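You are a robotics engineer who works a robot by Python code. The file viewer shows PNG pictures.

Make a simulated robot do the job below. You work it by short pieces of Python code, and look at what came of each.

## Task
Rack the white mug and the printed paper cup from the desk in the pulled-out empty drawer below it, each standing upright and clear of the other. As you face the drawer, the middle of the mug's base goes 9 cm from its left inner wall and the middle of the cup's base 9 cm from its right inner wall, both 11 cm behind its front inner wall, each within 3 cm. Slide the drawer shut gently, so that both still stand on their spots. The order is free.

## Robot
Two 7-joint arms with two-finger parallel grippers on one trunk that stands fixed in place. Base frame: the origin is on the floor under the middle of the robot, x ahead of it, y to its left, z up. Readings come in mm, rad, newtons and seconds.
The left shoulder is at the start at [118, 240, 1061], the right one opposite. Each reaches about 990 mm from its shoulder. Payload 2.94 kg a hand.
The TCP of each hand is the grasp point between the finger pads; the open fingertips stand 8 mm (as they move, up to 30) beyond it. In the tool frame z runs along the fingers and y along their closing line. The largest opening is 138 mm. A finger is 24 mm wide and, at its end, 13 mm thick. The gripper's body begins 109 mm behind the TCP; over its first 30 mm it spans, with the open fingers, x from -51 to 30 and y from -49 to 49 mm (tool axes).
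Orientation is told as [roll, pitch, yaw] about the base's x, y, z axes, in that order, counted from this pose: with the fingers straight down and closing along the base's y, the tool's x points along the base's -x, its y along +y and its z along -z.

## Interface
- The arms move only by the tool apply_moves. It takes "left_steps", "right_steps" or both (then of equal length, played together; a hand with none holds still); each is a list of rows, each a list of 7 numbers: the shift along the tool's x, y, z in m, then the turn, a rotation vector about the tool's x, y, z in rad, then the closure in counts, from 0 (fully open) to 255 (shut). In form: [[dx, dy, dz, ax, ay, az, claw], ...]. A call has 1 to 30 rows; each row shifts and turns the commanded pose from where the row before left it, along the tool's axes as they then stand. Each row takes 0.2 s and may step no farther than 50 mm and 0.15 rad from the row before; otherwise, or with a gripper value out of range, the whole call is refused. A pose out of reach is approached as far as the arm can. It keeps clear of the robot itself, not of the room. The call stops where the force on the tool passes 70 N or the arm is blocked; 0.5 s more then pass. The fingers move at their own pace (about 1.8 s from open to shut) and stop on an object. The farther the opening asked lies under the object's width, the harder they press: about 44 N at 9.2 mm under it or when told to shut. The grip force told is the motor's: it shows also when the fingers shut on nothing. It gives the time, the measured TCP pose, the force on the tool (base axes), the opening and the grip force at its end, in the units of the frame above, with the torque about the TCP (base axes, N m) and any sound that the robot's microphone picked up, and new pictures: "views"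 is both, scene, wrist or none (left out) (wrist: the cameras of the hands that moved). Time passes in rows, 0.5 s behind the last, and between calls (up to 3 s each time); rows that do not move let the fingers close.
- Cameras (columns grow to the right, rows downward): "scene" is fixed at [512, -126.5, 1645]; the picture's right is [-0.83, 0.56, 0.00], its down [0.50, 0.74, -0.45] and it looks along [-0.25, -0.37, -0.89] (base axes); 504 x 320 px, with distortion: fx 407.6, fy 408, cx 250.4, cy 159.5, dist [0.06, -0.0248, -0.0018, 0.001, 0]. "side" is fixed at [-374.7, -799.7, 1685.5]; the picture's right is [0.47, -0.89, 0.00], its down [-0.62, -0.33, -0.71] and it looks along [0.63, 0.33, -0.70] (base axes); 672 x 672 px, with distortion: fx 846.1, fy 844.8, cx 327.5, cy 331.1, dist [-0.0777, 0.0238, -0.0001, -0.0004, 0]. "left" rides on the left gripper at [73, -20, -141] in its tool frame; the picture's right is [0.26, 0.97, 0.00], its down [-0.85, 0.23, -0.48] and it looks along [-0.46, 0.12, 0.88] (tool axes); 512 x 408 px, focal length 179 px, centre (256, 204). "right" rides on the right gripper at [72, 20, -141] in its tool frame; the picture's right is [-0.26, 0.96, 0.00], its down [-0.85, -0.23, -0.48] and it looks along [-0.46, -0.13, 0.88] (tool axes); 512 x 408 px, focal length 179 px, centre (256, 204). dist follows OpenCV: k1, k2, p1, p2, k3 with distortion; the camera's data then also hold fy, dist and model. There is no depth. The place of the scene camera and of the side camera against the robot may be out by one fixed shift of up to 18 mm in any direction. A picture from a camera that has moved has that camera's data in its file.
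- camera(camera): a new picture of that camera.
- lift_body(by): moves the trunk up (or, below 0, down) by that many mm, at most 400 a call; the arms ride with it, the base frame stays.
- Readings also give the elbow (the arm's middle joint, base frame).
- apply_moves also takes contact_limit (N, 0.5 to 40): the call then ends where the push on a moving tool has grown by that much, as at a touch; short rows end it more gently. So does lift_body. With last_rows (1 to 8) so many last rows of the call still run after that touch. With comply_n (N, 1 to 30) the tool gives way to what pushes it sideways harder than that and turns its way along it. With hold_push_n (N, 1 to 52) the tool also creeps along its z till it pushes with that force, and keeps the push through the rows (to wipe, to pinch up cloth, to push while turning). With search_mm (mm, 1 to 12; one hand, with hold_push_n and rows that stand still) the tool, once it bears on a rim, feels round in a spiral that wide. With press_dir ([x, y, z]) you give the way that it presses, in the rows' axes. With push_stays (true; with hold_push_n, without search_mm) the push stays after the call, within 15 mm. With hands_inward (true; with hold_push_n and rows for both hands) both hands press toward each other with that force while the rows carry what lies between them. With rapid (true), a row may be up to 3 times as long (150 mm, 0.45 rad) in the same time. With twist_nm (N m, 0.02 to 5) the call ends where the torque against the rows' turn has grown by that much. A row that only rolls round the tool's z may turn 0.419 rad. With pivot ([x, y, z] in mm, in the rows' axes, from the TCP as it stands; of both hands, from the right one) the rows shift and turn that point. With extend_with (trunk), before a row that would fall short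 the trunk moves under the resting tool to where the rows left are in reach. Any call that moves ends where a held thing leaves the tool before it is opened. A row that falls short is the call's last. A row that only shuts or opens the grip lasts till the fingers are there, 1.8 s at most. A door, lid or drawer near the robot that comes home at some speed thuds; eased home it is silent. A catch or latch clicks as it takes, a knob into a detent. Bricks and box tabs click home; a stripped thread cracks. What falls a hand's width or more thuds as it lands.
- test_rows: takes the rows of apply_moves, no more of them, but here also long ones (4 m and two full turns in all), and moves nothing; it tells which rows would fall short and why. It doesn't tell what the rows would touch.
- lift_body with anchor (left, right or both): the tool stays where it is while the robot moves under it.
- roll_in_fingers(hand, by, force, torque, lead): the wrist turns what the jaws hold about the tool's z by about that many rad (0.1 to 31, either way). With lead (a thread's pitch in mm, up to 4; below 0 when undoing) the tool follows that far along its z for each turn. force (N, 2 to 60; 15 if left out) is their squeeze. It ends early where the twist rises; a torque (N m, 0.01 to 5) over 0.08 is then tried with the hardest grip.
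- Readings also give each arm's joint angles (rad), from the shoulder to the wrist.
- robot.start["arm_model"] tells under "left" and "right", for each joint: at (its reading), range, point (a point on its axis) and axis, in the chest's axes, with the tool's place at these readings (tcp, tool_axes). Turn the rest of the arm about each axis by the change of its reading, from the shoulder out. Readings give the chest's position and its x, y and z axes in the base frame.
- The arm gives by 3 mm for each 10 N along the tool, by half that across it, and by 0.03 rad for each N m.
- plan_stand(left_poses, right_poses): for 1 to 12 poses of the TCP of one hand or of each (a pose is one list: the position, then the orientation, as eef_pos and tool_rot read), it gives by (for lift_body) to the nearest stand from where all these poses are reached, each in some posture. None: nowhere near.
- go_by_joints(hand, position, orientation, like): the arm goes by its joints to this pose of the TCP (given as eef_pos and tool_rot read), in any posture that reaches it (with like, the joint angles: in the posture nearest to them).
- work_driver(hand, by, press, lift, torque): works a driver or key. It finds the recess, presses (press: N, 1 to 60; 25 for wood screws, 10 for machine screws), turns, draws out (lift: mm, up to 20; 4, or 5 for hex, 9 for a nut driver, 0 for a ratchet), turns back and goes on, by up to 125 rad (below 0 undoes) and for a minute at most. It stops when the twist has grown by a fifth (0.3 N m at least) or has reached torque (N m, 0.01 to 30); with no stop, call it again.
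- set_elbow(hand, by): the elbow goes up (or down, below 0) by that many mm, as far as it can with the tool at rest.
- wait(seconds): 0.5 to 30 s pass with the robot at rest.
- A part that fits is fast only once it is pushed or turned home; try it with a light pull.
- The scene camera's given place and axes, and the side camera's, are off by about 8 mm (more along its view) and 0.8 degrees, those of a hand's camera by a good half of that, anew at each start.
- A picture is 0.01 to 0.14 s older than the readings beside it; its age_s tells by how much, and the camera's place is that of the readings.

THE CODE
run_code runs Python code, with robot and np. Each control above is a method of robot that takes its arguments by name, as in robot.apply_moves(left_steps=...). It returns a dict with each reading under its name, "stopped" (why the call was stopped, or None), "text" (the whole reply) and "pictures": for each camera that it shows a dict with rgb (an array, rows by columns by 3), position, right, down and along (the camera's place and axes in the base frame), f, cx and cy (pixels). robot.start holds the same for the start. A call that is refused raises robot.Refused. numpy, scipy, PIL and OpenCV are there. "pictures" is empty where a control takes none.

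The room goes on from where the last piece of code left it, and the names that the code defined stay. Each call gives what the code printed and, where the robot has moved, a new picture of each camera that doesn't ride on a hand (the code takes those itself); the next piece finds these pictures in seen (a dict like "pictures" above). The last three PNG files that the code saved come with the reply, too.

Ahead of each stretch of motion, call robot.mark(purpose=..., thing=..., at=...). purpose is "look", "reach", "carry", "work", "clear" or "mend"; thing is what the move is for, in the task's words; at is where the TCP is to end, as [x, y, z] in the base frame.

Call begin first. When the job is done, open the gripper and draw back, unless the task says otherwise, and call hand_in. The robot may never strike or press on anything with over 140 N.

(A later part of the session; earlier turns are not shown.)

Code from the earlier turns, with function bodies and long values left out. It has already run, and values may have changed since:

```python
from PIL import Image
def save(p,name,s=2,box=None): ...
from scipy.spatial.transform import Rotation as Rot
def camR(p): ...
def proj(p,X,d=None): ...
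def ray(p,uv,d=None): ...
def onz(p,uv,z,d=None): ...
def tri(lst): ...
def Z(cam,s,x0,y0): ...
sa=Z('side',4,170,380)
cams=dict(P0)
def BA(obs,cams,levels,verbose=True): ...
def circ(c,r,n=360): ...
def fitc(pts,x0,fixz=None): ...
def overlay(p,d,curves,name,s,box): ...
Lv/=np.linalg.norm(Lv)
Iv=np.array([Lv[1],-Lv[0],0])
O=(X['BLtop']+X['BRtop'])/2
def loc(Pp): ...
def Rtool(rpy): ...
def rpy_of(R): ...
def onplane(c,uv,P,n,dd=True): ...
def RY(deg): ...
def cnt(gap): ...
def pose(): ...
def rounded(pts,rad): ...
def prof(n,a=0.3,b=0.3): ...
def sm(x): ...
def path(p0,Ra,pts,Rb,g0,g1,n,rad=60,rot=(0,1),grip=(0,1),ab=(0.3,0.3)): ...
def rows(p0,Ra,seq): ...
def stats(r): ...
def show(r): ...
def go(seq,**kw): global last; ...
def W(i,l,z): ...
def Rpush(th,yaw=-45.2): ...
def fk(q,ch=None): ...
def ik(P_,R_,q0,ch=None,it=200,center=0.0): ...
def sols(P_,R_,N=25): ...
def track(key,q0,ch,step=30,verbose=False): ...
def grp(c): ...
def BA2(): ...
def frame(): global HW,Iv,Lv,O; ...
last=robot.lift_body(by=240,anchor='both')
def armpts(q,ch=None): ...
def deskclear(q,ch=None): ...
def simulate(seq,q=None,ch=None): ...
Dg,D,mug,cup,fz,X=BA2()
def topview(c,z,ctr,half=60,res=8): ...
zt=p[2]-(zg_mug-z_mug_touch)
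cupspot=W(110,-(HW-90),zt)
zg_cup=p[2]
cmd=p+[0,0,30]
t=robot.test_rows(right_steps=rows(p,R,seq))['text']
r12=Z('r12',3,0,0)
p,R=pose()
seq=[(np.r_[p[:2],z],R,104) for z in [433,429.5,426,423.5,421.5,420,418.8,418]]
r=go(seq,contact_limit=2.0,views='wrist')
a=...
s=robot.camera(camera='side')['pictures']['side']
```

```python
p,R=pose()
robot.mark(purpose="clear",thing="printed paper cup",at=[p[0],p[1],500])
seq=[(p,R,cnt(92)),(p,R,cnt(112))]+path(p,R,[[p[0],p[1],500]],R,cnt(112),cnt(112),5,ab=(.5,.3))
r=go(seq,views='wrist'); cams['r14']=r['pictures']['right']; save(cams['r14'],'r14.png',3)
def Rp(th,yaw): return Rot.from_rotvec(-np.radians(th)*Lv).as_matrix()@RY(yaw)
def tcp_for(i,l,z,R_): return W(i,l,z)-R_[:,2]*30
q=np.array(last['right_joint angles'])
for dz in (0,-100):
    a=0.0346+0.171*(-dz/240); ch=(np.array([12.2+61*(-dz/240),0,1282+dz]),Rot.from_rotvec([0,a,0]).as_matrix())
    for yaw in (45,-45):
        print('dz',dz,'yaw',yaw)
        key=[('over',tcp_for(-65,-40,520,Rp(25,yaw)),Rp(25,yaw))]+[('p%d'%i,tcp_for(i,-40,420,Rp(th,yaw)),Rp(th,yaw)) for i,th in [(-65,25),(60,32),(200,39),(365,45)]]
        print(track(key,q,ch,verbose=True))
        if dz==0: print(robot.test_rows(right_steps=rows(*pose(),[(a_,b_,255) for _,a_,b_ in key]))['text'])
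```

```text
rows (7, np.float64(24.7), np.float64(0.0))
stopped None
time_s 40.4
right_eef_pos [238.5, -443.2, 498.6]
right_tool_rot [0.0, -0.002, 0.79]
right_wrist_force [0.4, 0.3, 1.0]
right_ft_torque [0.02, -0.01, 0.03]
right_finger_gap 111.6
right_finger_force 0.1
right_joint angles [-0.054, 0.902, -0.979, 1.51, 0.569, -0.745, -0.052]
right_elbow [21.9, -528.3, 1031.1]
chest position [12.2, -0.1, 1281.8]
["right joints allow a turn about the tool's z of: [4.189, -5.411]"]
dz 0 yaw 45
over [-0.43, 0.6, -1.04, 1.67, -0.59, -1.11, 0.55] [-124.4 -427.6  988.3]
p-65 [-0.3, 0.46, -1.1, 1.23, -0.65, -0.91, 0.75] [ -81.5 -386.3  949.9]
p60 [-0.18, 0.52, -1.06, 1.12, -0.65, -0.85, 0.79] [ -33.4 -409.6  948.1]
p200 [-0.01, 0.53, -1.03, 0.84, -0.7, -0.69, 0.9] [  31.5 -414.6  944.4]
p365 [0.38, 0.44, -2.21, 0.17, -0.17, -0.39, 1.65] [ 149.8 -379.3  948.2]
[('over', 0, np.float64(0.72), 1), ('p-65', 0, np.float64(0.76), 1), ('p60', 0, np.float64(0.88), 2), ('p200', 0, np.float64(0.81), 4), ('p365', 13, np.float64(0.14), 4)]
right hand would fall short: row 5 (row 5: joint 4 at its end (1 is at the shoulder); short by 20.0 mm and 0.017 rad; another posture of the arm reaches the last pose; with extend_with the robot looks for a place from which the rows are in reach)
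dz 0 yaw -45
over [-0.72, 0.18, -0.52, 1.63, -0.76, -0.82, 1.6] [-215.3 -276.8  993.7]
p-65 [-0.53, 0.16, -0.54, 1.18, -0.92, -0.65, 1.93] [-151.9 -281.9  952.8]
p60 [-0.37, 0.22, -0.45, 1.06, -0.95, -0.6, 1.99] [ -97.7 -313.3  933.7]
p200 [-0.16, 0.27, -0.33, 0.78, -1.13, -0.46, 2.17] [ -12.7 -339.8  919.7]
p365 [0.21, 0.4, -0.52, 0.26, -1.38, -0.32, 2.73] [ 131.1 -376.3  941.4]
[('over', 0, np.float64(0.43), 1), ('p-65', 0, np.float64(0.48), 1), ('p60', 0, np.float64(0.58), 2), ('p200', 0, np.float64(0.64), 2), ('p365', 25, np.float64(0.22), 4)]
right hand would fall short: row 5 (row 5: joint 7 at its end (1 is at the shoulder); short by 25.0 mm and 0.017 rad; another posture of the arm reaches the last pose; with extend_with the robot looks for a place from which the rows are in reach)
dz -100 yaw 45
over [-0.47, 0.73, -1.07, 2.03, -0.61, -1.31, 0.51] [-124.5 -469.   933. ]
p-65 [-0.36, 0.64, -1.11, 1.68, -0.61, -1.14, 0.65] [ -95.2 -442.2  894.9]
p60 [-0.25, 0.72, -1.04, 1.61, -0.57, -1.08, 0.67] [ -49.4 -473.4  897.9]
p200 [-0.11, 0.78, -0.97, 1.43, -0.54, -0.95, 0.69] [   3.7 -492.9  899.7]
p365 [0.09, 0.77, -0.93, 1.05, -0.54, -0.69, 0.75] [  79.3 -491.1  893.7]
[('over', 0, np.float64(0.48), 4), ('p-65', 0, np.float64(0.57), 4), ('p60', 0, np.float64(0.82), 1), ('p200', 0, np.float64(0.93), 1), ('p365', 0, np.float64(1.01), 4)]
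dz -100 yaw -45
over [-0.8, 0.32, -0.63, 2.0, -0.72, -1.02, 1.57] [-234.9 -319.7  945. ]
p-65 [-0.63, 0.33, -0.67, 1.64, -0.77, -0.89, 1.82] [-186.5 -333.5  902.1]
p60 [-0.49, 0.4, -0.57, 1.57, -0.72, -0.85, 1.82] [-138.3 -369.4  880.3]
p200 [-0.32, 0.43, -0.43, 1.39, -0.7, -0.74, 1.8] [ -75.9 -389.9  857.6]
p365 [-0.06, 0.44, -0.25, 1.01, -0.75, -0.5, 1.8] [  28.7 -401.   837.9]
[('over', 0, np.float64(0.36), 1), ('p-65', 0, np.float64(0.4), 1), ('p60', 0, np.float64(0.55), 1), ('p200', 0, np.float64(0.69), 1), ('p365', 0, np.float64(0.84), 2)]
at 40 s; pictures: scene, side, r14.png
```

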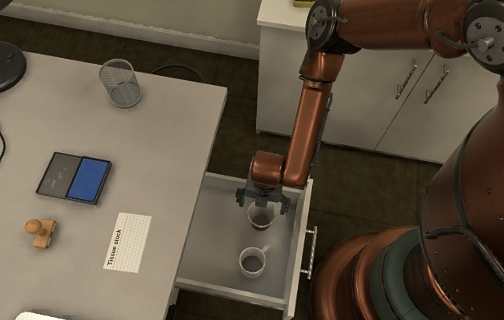

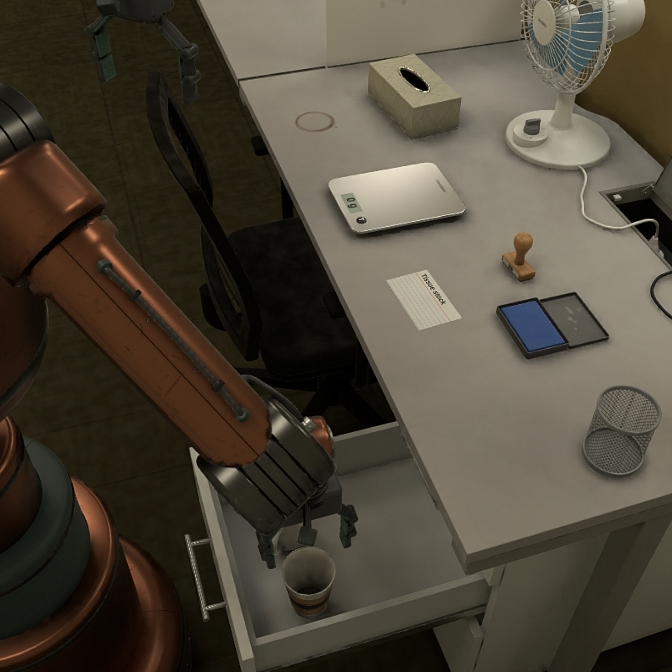

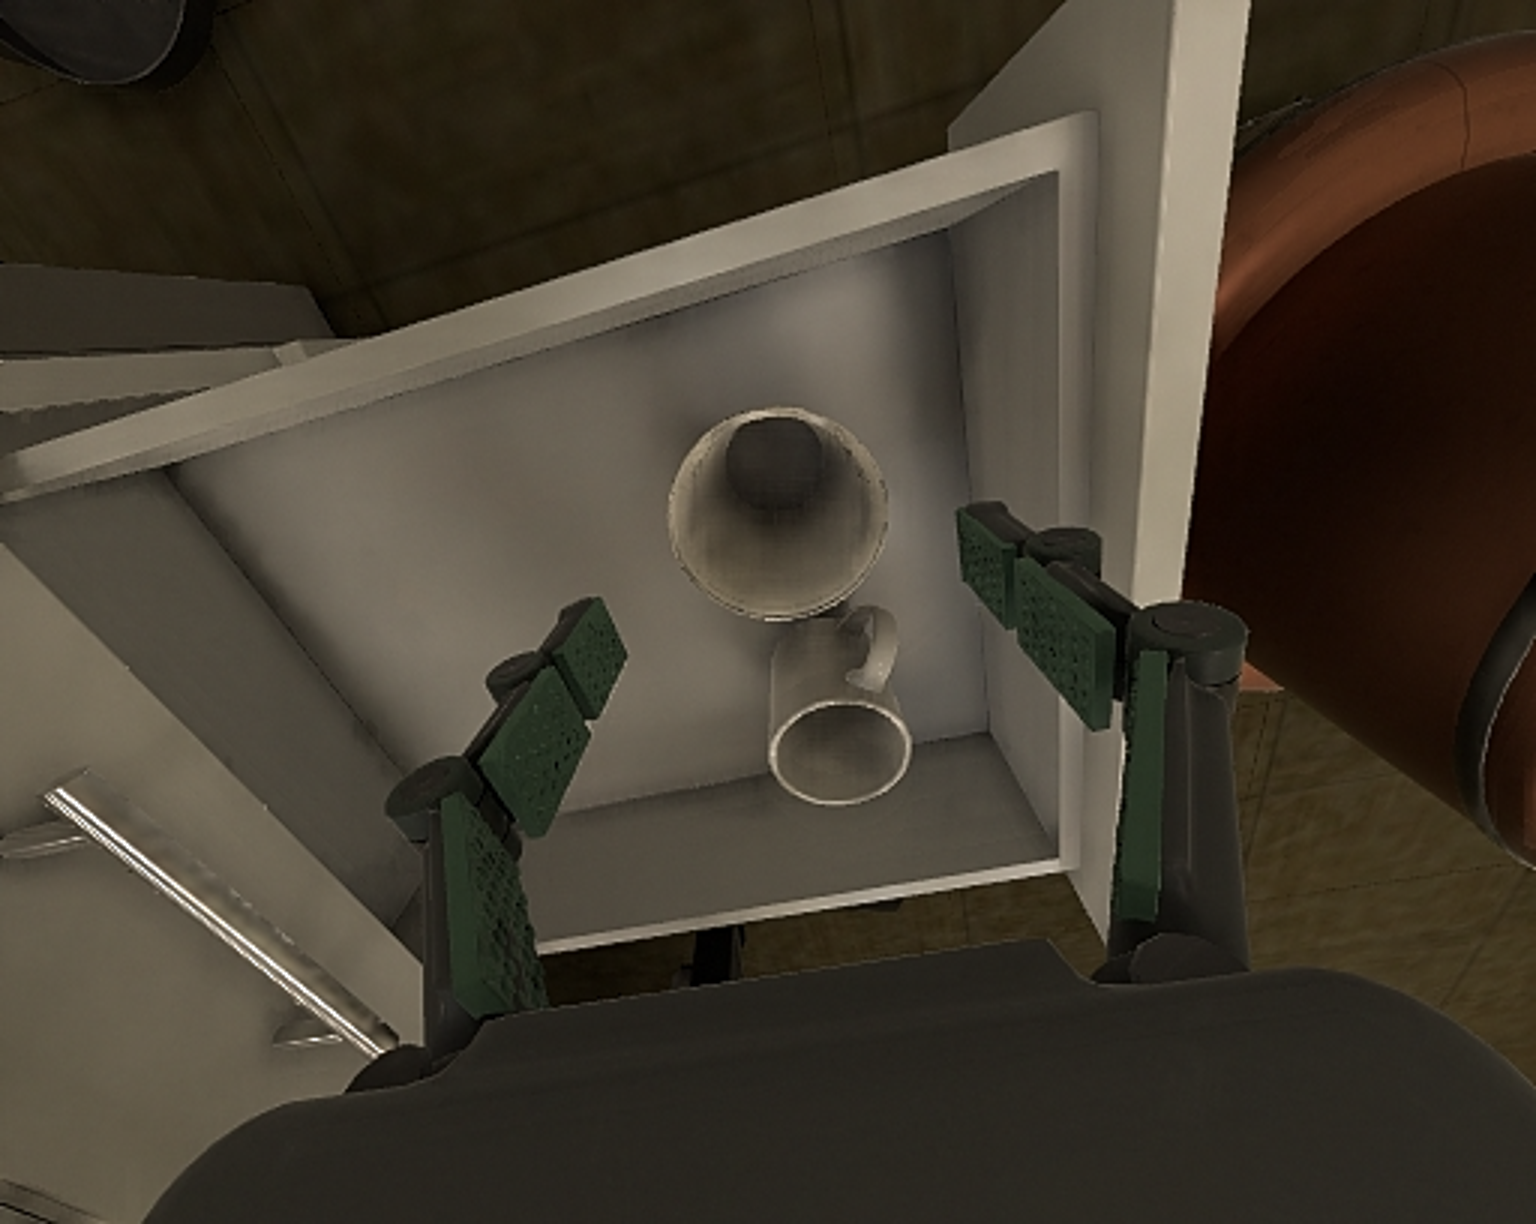

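```python
r14=Z('r14',3,0,0); D['r14']=Dg['right']
m,e=fitc([r14(772,756),r14(909,748),r14(838,702),r14(842,803)],[340,-340,409,37.5],fixz=409); print('mug',loc([m[0],m[1],0]),m[3],e)
c_,e=fitc([r14(671,515),r14(886,510),r14(778,411),r14(778,618)],[237,-442,425,44],fixz=425); print('cup',loc([c_[0],c_[1],0]),c_[3],e)
for uv,z in [(r14(1059,171),425),(r14(1059,857),425),(r14(947,229),314),(r14(988,732),314)]: print('corner',loc(onz(cams['r14'],uv[1],z,Dg['right'])))
for uv in [r14(5,545),r14(420,963)]: print('upper front low edge',loc(onz(cams['r14'],uv[1],459.5,Dg['right'])))
for uv in [r14(1250,5),r14(1183,598),r14(1175,5),r14(1135,598)]: print('panel top',loc(onz(cams['r14'],uv[1],456,Dg['right'])))
print('upper handle',loc(onplane(*r14(65,785),O-84*Lv,Lv)), 'post foot',loc(onplane(*r14(275,1035),O+64*Lv,Lv)))
for c,uv in [sa(1285,822),sa(1320,812),sa(1218,1030),sa(1250,1020)]: print('fronts',loc(onplane(c,uv,O-207.5*Lv,Lv)))
CP=np.array([0,-13,28.])
def tcp_c(i,l,z,R_): return W(i,l,z)-R_@CP
def th_of(i): return float(np.interp(i,[-30,300],[26,47]))
dz=-90;a=0.0346+0.171*(-dz/240); ch=(np.array([12.2+61*(-dz/240),0,1282+dz]),Rot.from_rotvec([0,a,0]).as_matrix())
q=np.array([-0.36,0.64,-1.11,1.68,-0.61,-1.14,0.65])
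for i in [-55,50,150,250,320,372]:
    R_=Rp(th_of(i),45);q,e=ik(tcp_c(i,-30,425,R_),R_,q,ch); S=armpts(q,ch)
    print(i,round(deskclear(q,ch)),'forearm end',loc(S[9][0]),'wrist',loc(S[10][0]),'body',loc(S[12][0]),'cam',loc(S[13][0]),'r',round(np.hypot(*S[9][0][:2])),round(np.hypot(*S[10][0][:2])))
p,R=pose(); Ra=Rp(26,45)
seq=path(p,R,[W(40,-55,548),tcp_c(-55,-30,515,Ra)],Ra,cnt(112),255,9,rad=70,grip=(0,.5))
print(np.array([loc(s[0]+s[1]@[0,0,30])[0] for s in seq]).T)
print(stats(rows(p,R,seq)),robot.test_rows(right_steps=rows(p,R,seq))['text'])
```

```text
mug [[109.2  73.4   0. ]] 37.93740132928115 [ 0.2  0.2 -0.2 -0.2]
cup [[108.9 -72.1   0. ]] 44.01901898100659 [ 0.  0. -0. -0.]
corner [[  -3.2 -161.3  425. ]]
corner [[ -2. 169. 425.]]
corner [[  -1.  -161.2  314. ]]
corner [[ -0.1 168.9 314. ]]
upper front low edge [[ 371.2 -144.6  459.5]]
upper front low edge [[370.4 120.1 459.5]]
panel top [[ -32.9 -179.3  456. ]]
panel top [[-33.6 -16.1 456. ]]
panel top [[ -15.7 -183.8  456. ]]
panel top [[-16.1 -20.7 456. ]]
upper handle [[309.6 -84.  529.2]] post foot [[367.7  64.  519.1]]
fronts [[ 372.  -207.5  464.2]]
fronts [[ 387.3 -207.5  463.6]]
fronts [[ 368.7 -207.5  281.4]]
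fronts [[ 383.9 -207.5  281.3]]
-55 333 forearm end [[-237.9  -70.5  652.9]] wrist [[-191.6  -30.   675.4]] body [[-144.7  -30.   579.3]] cam [[-158.6 -102.   562.5]] r 194 206
50 264 forearm end [[-152.7  -70.   635.6]] wrist [[-108.3  -30.   662.3]] body [[-53.  -30.  570.7]] cam [[ -65.4 -102.   552.7]] r 260 281
150 193 forearm end [[-73.6 -71.7 612.9]] wrist [[-33.6 -30.  643.5]] body [[ 31.5 -30.1 558.6]] cam [[  21.2 -102.1  539.4]] r 330 352
250 135 forearm end [[  9.1 -75.1 588.8]] wrist [[ 43.3 -30.  621.6]] body [[117.4 -30.  544.4]] cam [[ 109.3 -102.   524.2]] r 407 426
320 105 forearm end [[ 72.2 -77.8 577.2]] wrist [[102.7 -30.  609.9]] body [[180.9 -30.  536.9]] cam [[ 173.9 -102.   516.2]] r 467 484
372 73 forearm end [[124.6 -78.3 577.6]] wrist [[154.7 -30.  609.9]] body [[232.9 -30.  536.9]] cam [[ 226.  -102.   516.2]] r 518 535
[[107.   91.4  67.5  41.2  13.8 -14.2 -41.8 -60.9 -65.8]
 [-72.5 -68.1 -61.6 -54.8 -48.  -41.4 -35.3 -31.1 -30. ]
 [471.5 482.9 497.  507.1 512.2 512.4 509.9 508.  507.5]]
(9, np.float64(31.0), np.float64(0.085)) every row is in reach
at 40 s; pictures: scene, side
```

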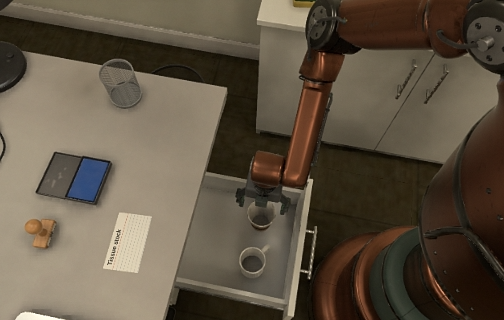

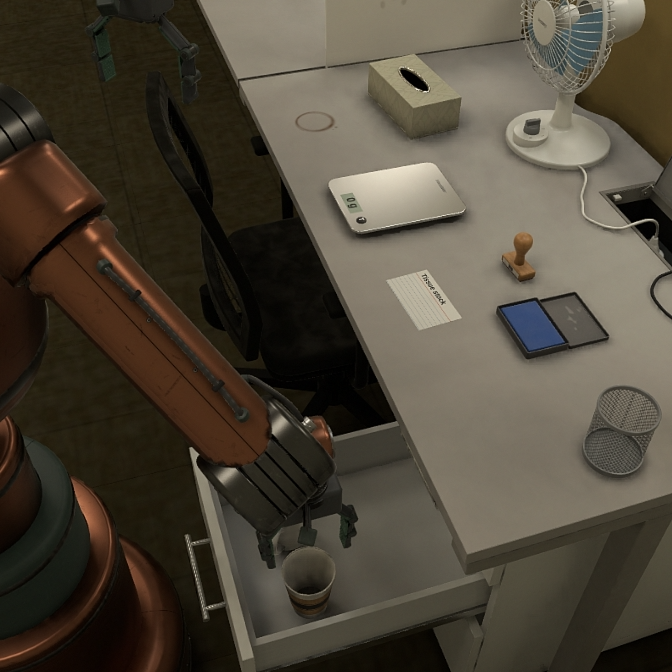

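```python
def th_of(i): return float(np.interp(i,[-30,320],[15,53]))
LAT=-45; ZP=422
p,R=pose(); Ra=Rp(15,45)
robot.mark(purpose="reach",thing="drawer",at=tcp_c(-50,LAT,ZP,Ra).tolist())
seq=path(p,R,[W(50,-62,545),tcp_c(-52,LAT,ZP+90,Ra)],Ra,cnt(112),255,9,rad=70,grip=(0,.5))
t=robot.test_rows(right_steps=rows(p,R,seq))['text']; print(t)
if t.startswith('every'):
    r=go(seq,views='wrist'); cams['r15']=r['pictures']['right']; save(cams['r15'],'r15.png',3)
    p,R=pose(); print('contact edge',loc(p+R@CP))
```

```text
every row is in reach
rows (9, np.float64(29.5), np.float64(0.049))
stopped None
time_s 42.6
right_eef_pos [128.4, -293.4, 537.0]
right_tool_rot [-0.259, 0.002, 0.785]
right_wrist_force [-0.4, 0.5, 0.2]
right_ft_torque [-0.03, -0.02, 0.0]
right_finger_gap 0.0
right_finger_force 22.9
right_joint angles [-0.422, 0.648, -0.976, 1.744, -0.332, -1.037, 0.384]
right_elbow [-116.2, -444.6, 996.2]
chest position [12.2, -0.0, 1281.9]
["right joints allow a turn about the tool's z of: [2.269, -4.712]"]
contact edge [[-53.  -45.9 513.3]]
at 43 s; pictures: scene, side, r15.png
```

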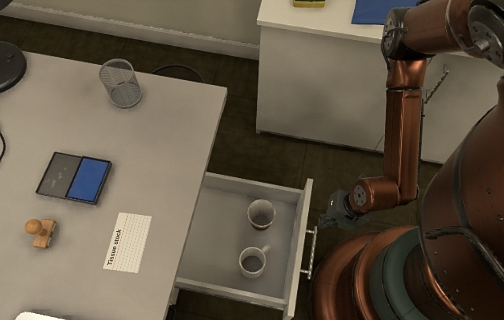

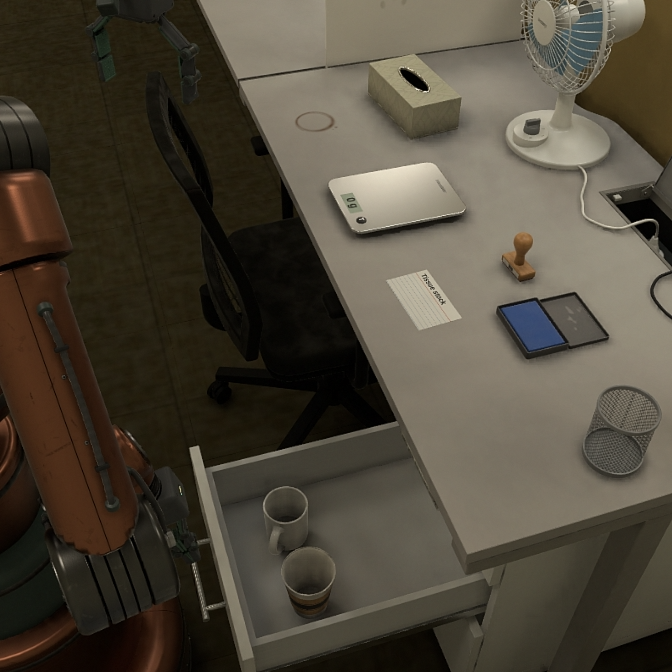

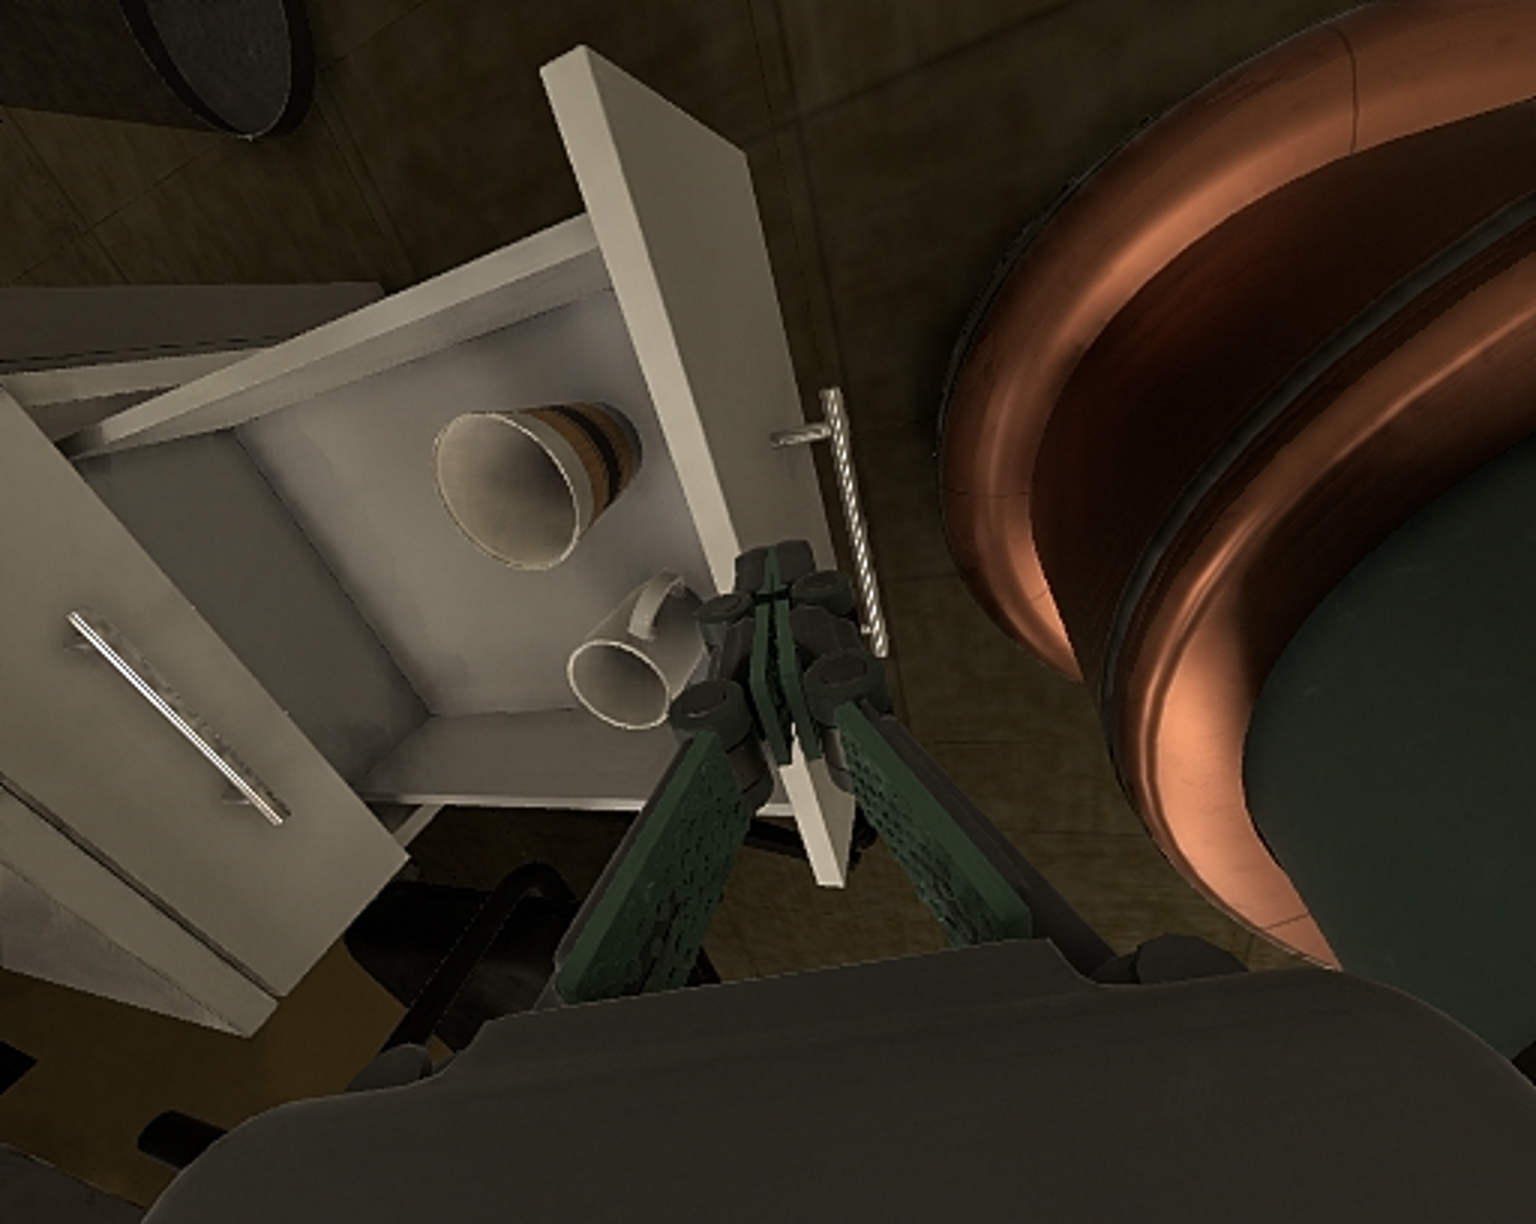

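```python
robot.mark(purpose="reach",thing="drawer",at=(pose()[0]-[0,0,90]).tolist())
last=robot.lift_body(by=-90,anchor='left'); show(last); print(last['left_eef_pos'])
p,R=pose(); print('contact edge',loc(p+R@CP))
def pushseq(ins): return [(tcp_c(i,LAT,ZP,Rp(th_of(i),45)),Rp(th_of(i),45),255) for i in ins]
i0=loc(p+R@CP)[0,0]
steps=[3,4,4,4,4,4,4,5,6,8,10,10,10,8,5,3]
seq=pushseq(i0+np.cumsum(steps))
print(robot.test_rows(right_steps=rows(p,R,pushseq(np.linspace(i0,380,20))))['text'])
simulate(pushseq(np.linspace(i0,380,20)))
cams['r16']=robot.camera(camera='right')['pictures']['right']; save(cams['r16'],'r16.png',2.5)
```

```text
stopped None
time_s 44.6
right_eef_pos [127.8, -292.3, 447.5]
right_tool_rot [-0.256, 0.001, 0.783]
right_wrist_force [0.2, 0.1, -0.3]
right_ft_torque [-0.03, -0.01, -0.02]
right_finger_gap 0.0
right_finger_force 22.6
right_joint angles [-0.546, 0.48, -0.745, 1.731, -0.394, -0.967, 0.147]
right_elbow [-158.8, -388.3, 907.1]
chest position [27.6, 0.6, 1191.2]
[]
[509.3, -37.3, 1069.2]
contact edge [[-54.3 -45.5 423.7]]
every row is in reach
clear [315, 293, 278, 264, 251, 237, 223, 210, 198, 185, 174, 163, 153, 144, 137, 131, 127, 120, 113, 98] q [0.05, 0.51, -0.53, 0.7, -1.15, -0.55, 0.92] err 0.0
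at 45 s; pictures: scene, side, r16.png
```

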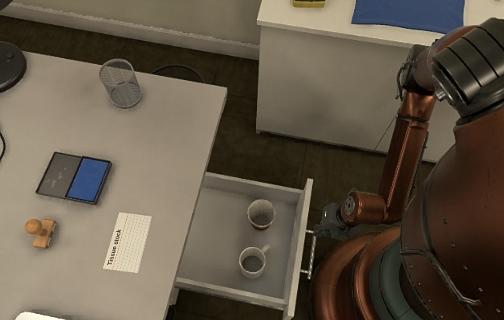

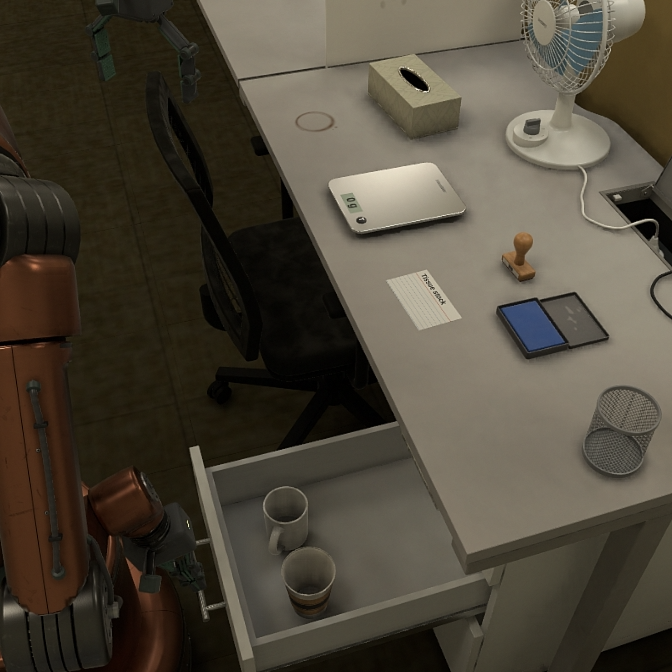

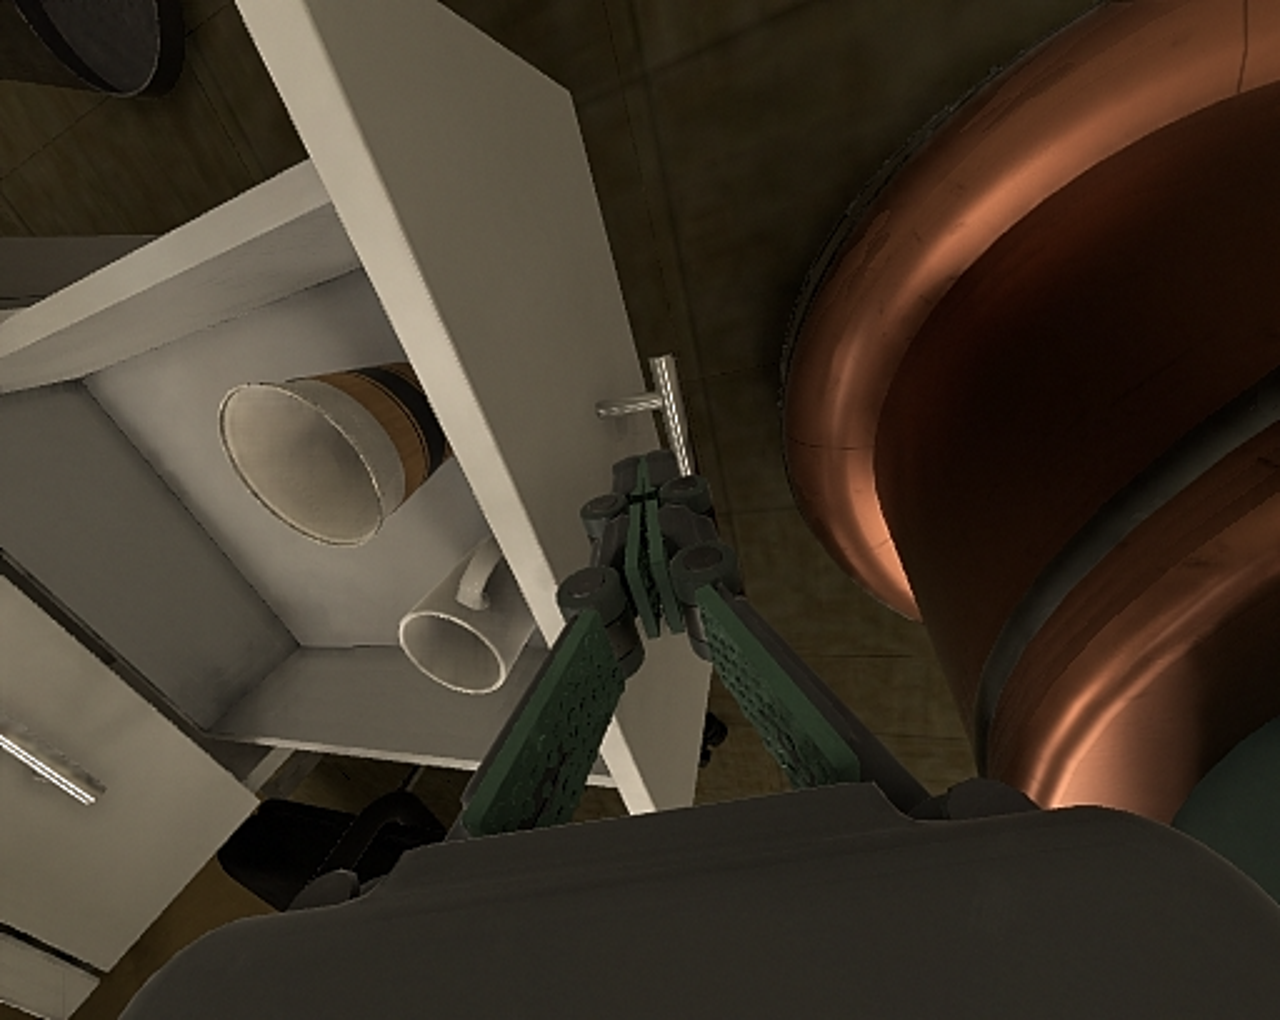

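```python
robot.mark(purpose="work",thing="drawer",at=tcp_c(371,LAT,ZP,Rp(53,45)).tolist())
steps=[3,4,4,4,4,4,4,4,5,6,7,8,9,10,10,10,10,10,10,10,10,10,10,10,10,9,8,6,4,2]
r=go(pushseq(i0+np.cumsum(steps)),views='wrist'); cams['r17']=r['pictures']['right']; save(cams['r17'],'r17.png',2.5)
p,R=pose(); print('contact edge',loc(p+R@CP),i0+sum(steps))
```

```text
rows (30, np.float64(9.7), np.float64(0.019))
stopped None
time_s 51.3
right_eef_pos [275.3, -438.9, 436.8]
right_tool_rot [-0.629, -0.001, 0.786]
right_wrist_force [-1.4, 2.4, 0.6]
right_ft_torque [-0.01, 0.05, 0.0]
right_finger_gap 0.0
right_finger_force 23.0
right_joint angles [-0.353, 0.48, -0.564, 1.403, -0.672, -0.785, 0.323]
right_elbow [-89.1, -402.0, 871.7]
chest position [27.7, 0.6, 1191.1]
["right joints allow a turn about the tool's z of: [1.92, -4.712]"]
contact edge [[161.  -44.5 421.8]] 160.68505552096704
at 51 s; pictures: scene, side, r17.png
```

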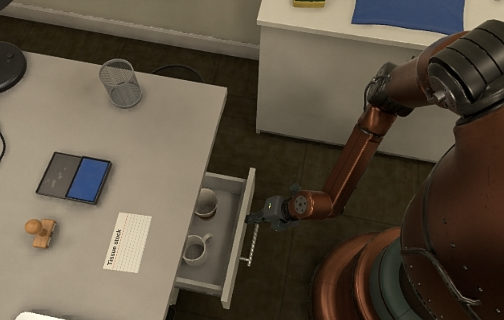

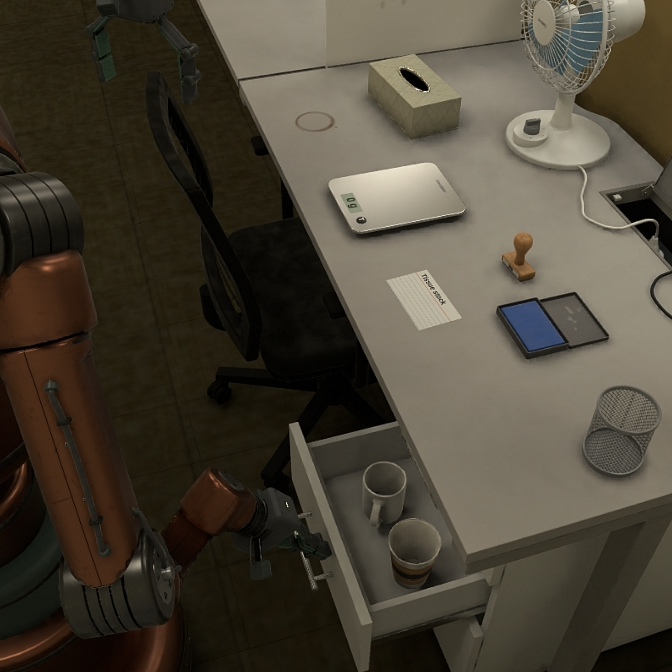

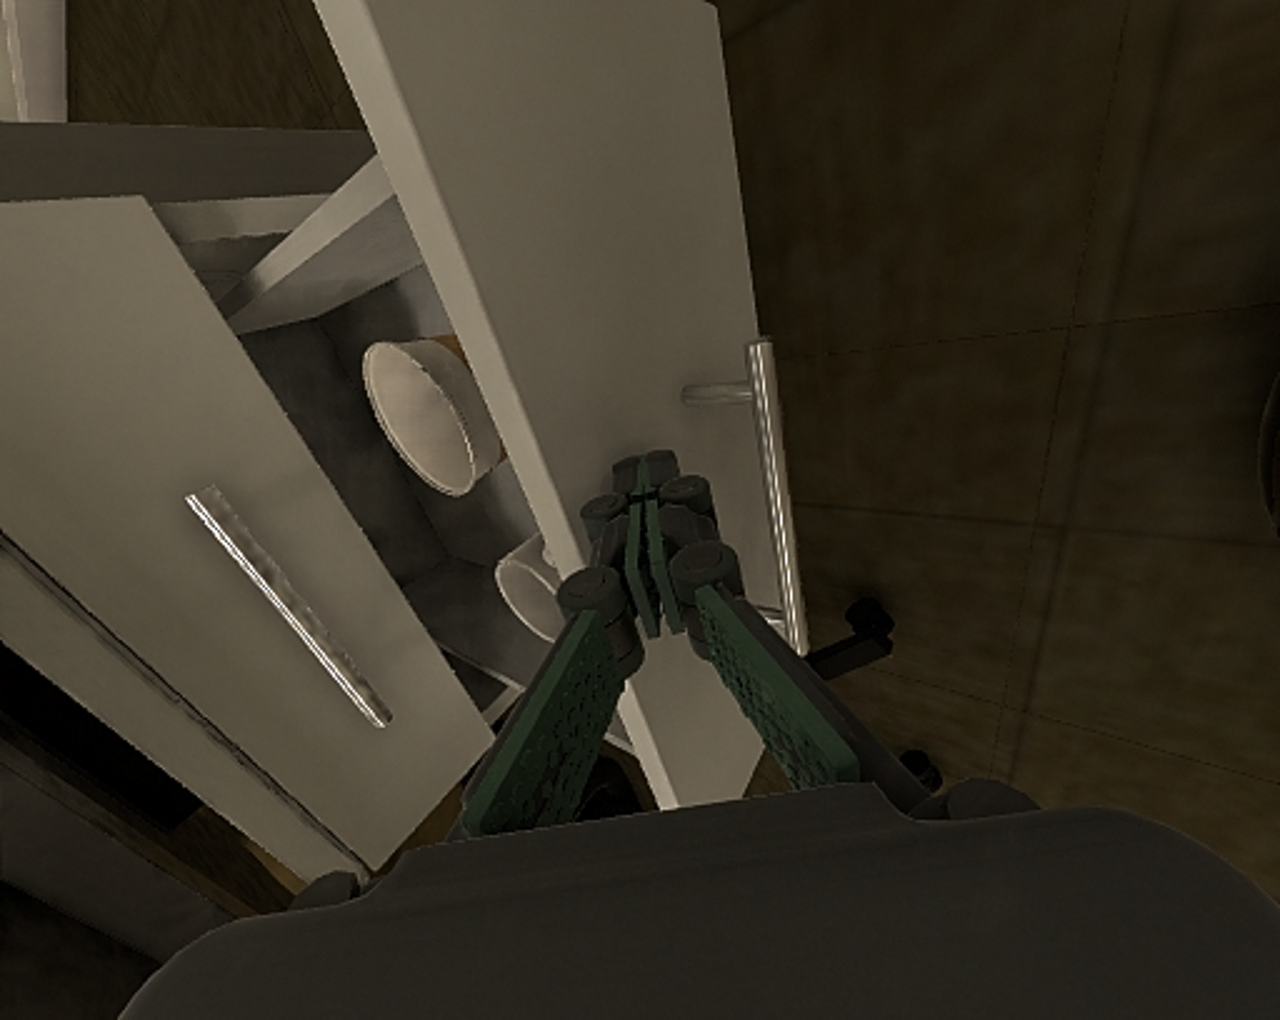

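```python
sh=161+31
cur=[(circ(W(110+sh,72,410),37.5,40),'red'),(circ(W(110+sh,-74,426),44,40),'red'),(np.array([X[k]+sh*Iv for k in ('FLo','FRo','BLtop','BRtop')]),'lime')]
overlay(seen['side'],Dg['side'],cur,'o1.png',5,(270,400,510,672))
robot.mark(purpose="work",thing="drawer",at=tcp_c(371,LAT,ZP,Rp(53,45)).tolist())
i1=loc(p+R@CP)[0,0]
steps=[2,4]+[15]*12+[4,4,3,3,2,2,2,2,2,2,2,2,2,2]
print(i1+sum(steps))
r=go(pushseq(i1+np.cumsum(steps)),contact_limit=12,views='wrist'); cams['r18']=r['pictures']['right']; save(cams['r18'],'r18.png',2.5)
p,R=pose(); print('contact edge',loc(p+R@CP))
```

```text
380.96310473722633
rows (28, np.float64(15.0), np.float64(0.028))
stopped stopped in row 28 (right hand): the force on the tool changed by as much as was asked; the commanded pose now lies on the row's line, as far along as the tool got
time_s 62.2
right_eef_pos [421.8, -586.9, 430.1]
right_tool_rot [-0.922, 0.002, 0.782]
right_wrist_force [-2.2, 0.8, 1.4]
right_ft_torque [0.02, -0.02, 0.02]
right_finger_gap 0.0
right_finger_force 23.2
right_joint angles [0.023, 0.51, -0.522, 0.74, -1.133, -0.562, 0.883]
right_elbow [59.5, -417.8, 851.9]
chest position [27.7, 0.6, 1191.2]
["right joints allow a turn about the tool's z of: [2.094, -4.189]", 'heard: click', "stopped in row 28 (right hand): the force on the tool changed by as much as was asked; the commanded pose now lies on the row's line, as far along as the tool got"]
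contact edge [[372.4 -45.4 423.5]]
at 62 s; pictures: scene, side, o1.png, r18.png
```

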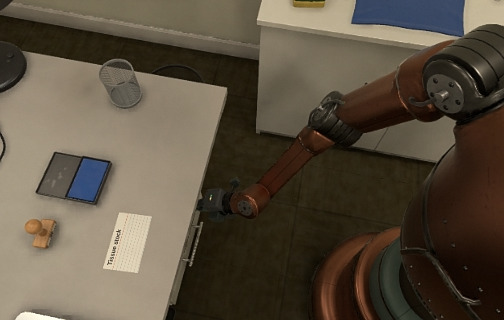

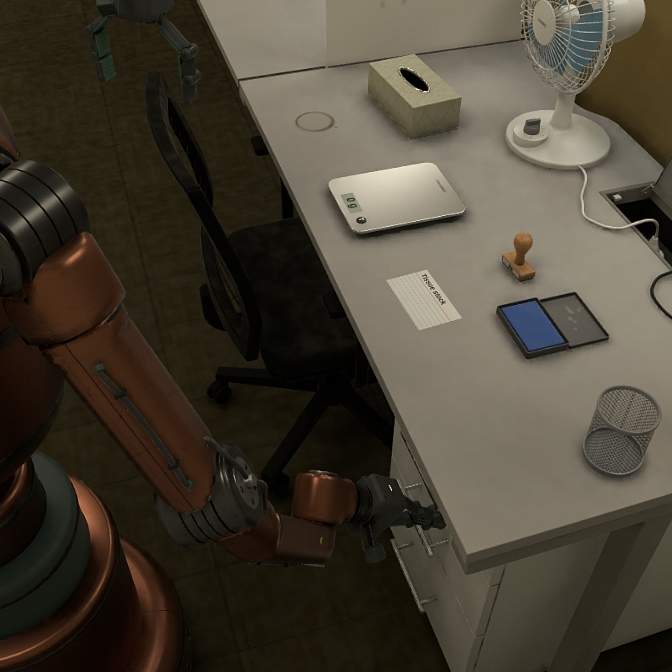

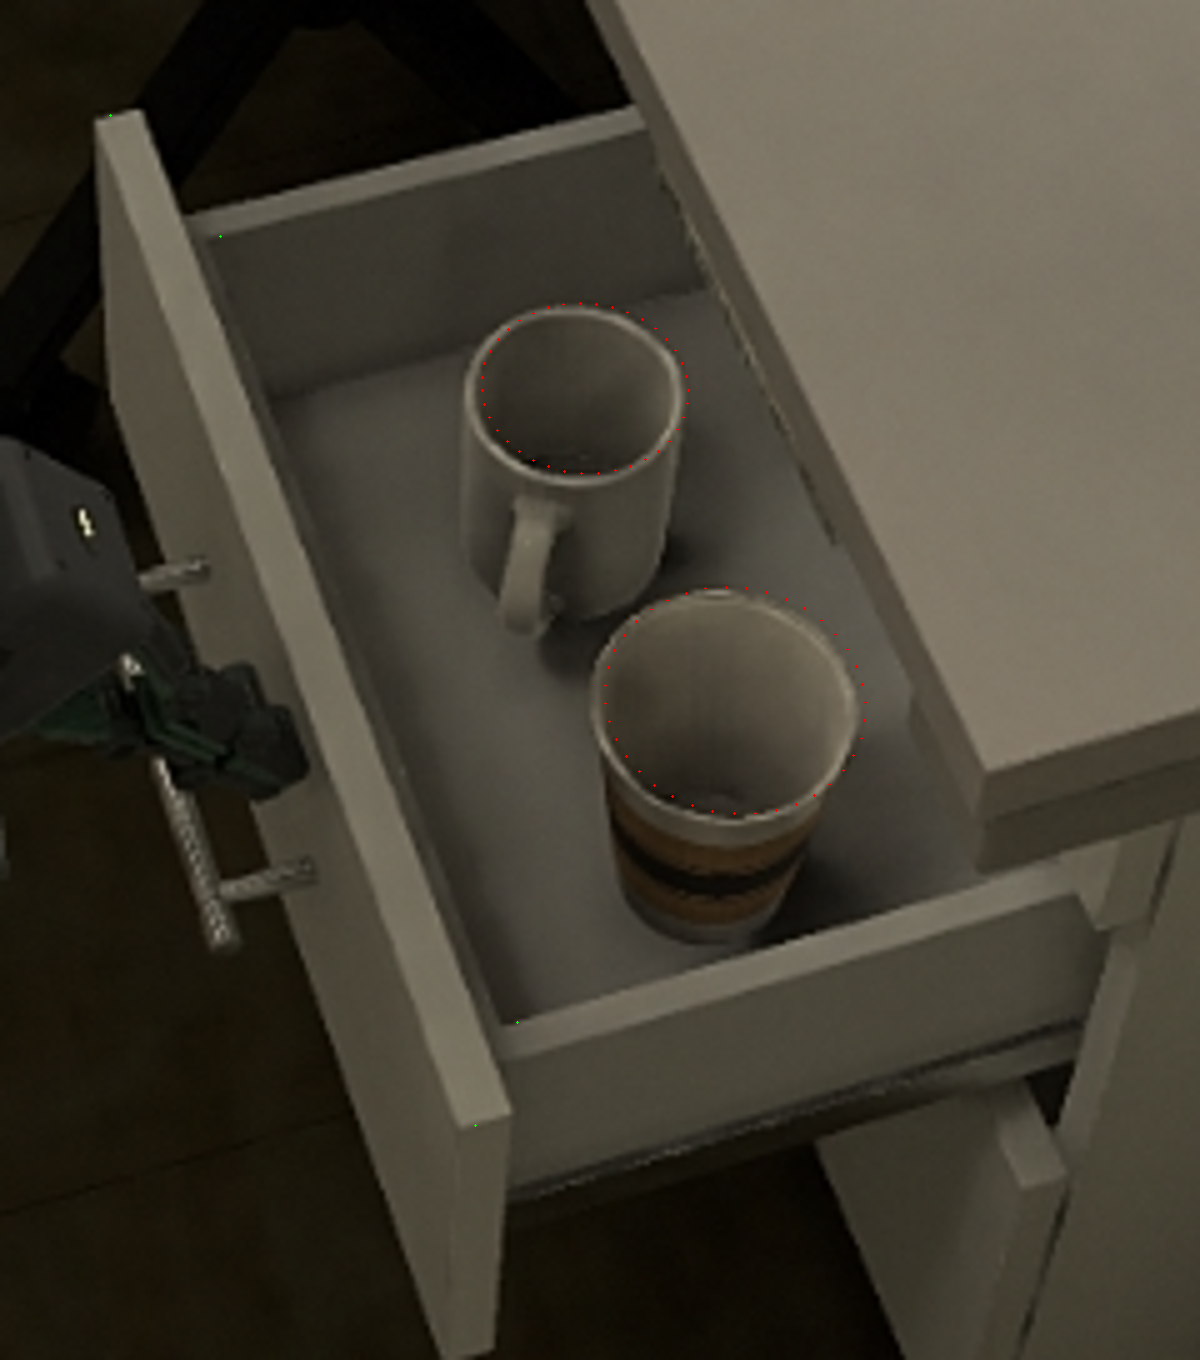

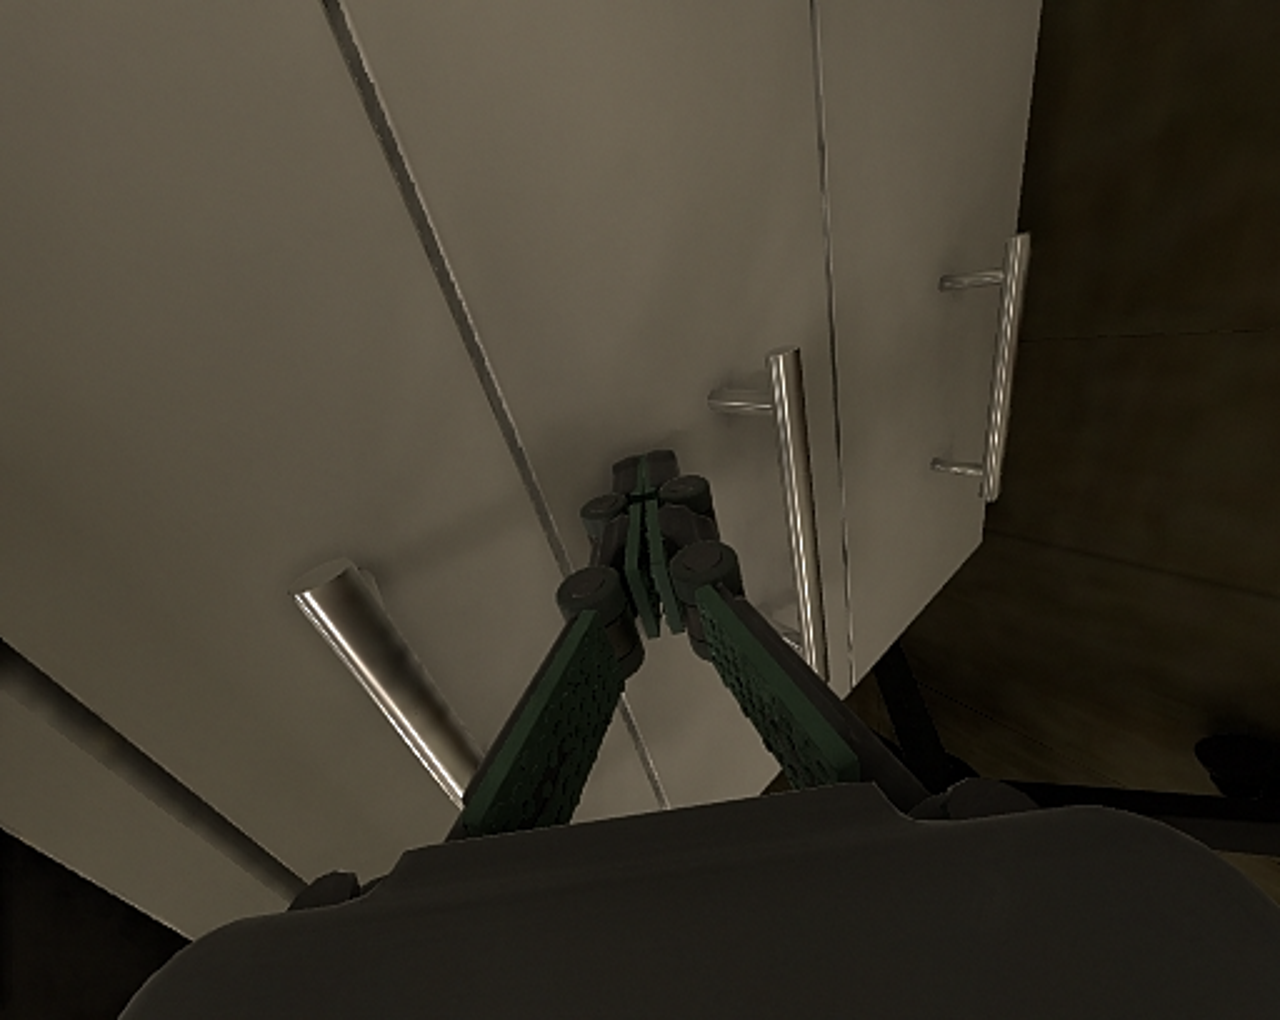

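```python
p,R=pose()
end=W(120,-60,530)
robot.mark(purpose="clear",thing="drawer",at=end.tolist())
seq=path(p,R,[W(260,-48,450),end],Rp(25,45),255,0,11,rad=60,rot=(.2,1),grip=(.3,.8))
t=robot.test_rows(right_steps=rows(p,R,seq))['text']; print(t)
if t.startswith('every'):
    r=go(seq+[seq[-1]],views='wrist'); save(r['pictures']['right'],'r19.png',2.5)
    save(robot.camera(camera='side')['pictures']['side'],'s.png',6,(380,480,560,672))
```

```text
every row is in reach
rows (12, np.float64(30.4), np.float64(0.093))
stopped None
time_s 65.0
right_eef_pos [254.1, -440.8, 528.9]
right_tool_rot [-0.44, 0.004, 0.786]
right_wrist_force [0.0, -0.1, -0.1]
right_ft_torque [0.02, -0.01, -0.02]
right_finger_gap 137.7
right_finger_force 0.1
right_joint angles [-0.459, 0.696, -0.543, 1.888, -0.218, -1.023, 0.04]
right_elbow [-116.1, -470.2, 930.4]
chest position [27.6, 0.4, 1191.7]
["right joints allow a turn about the tool's z of: [2.094, -4.538]"]
at 65 s; pictures: scene, side, r19.png, s.png
```

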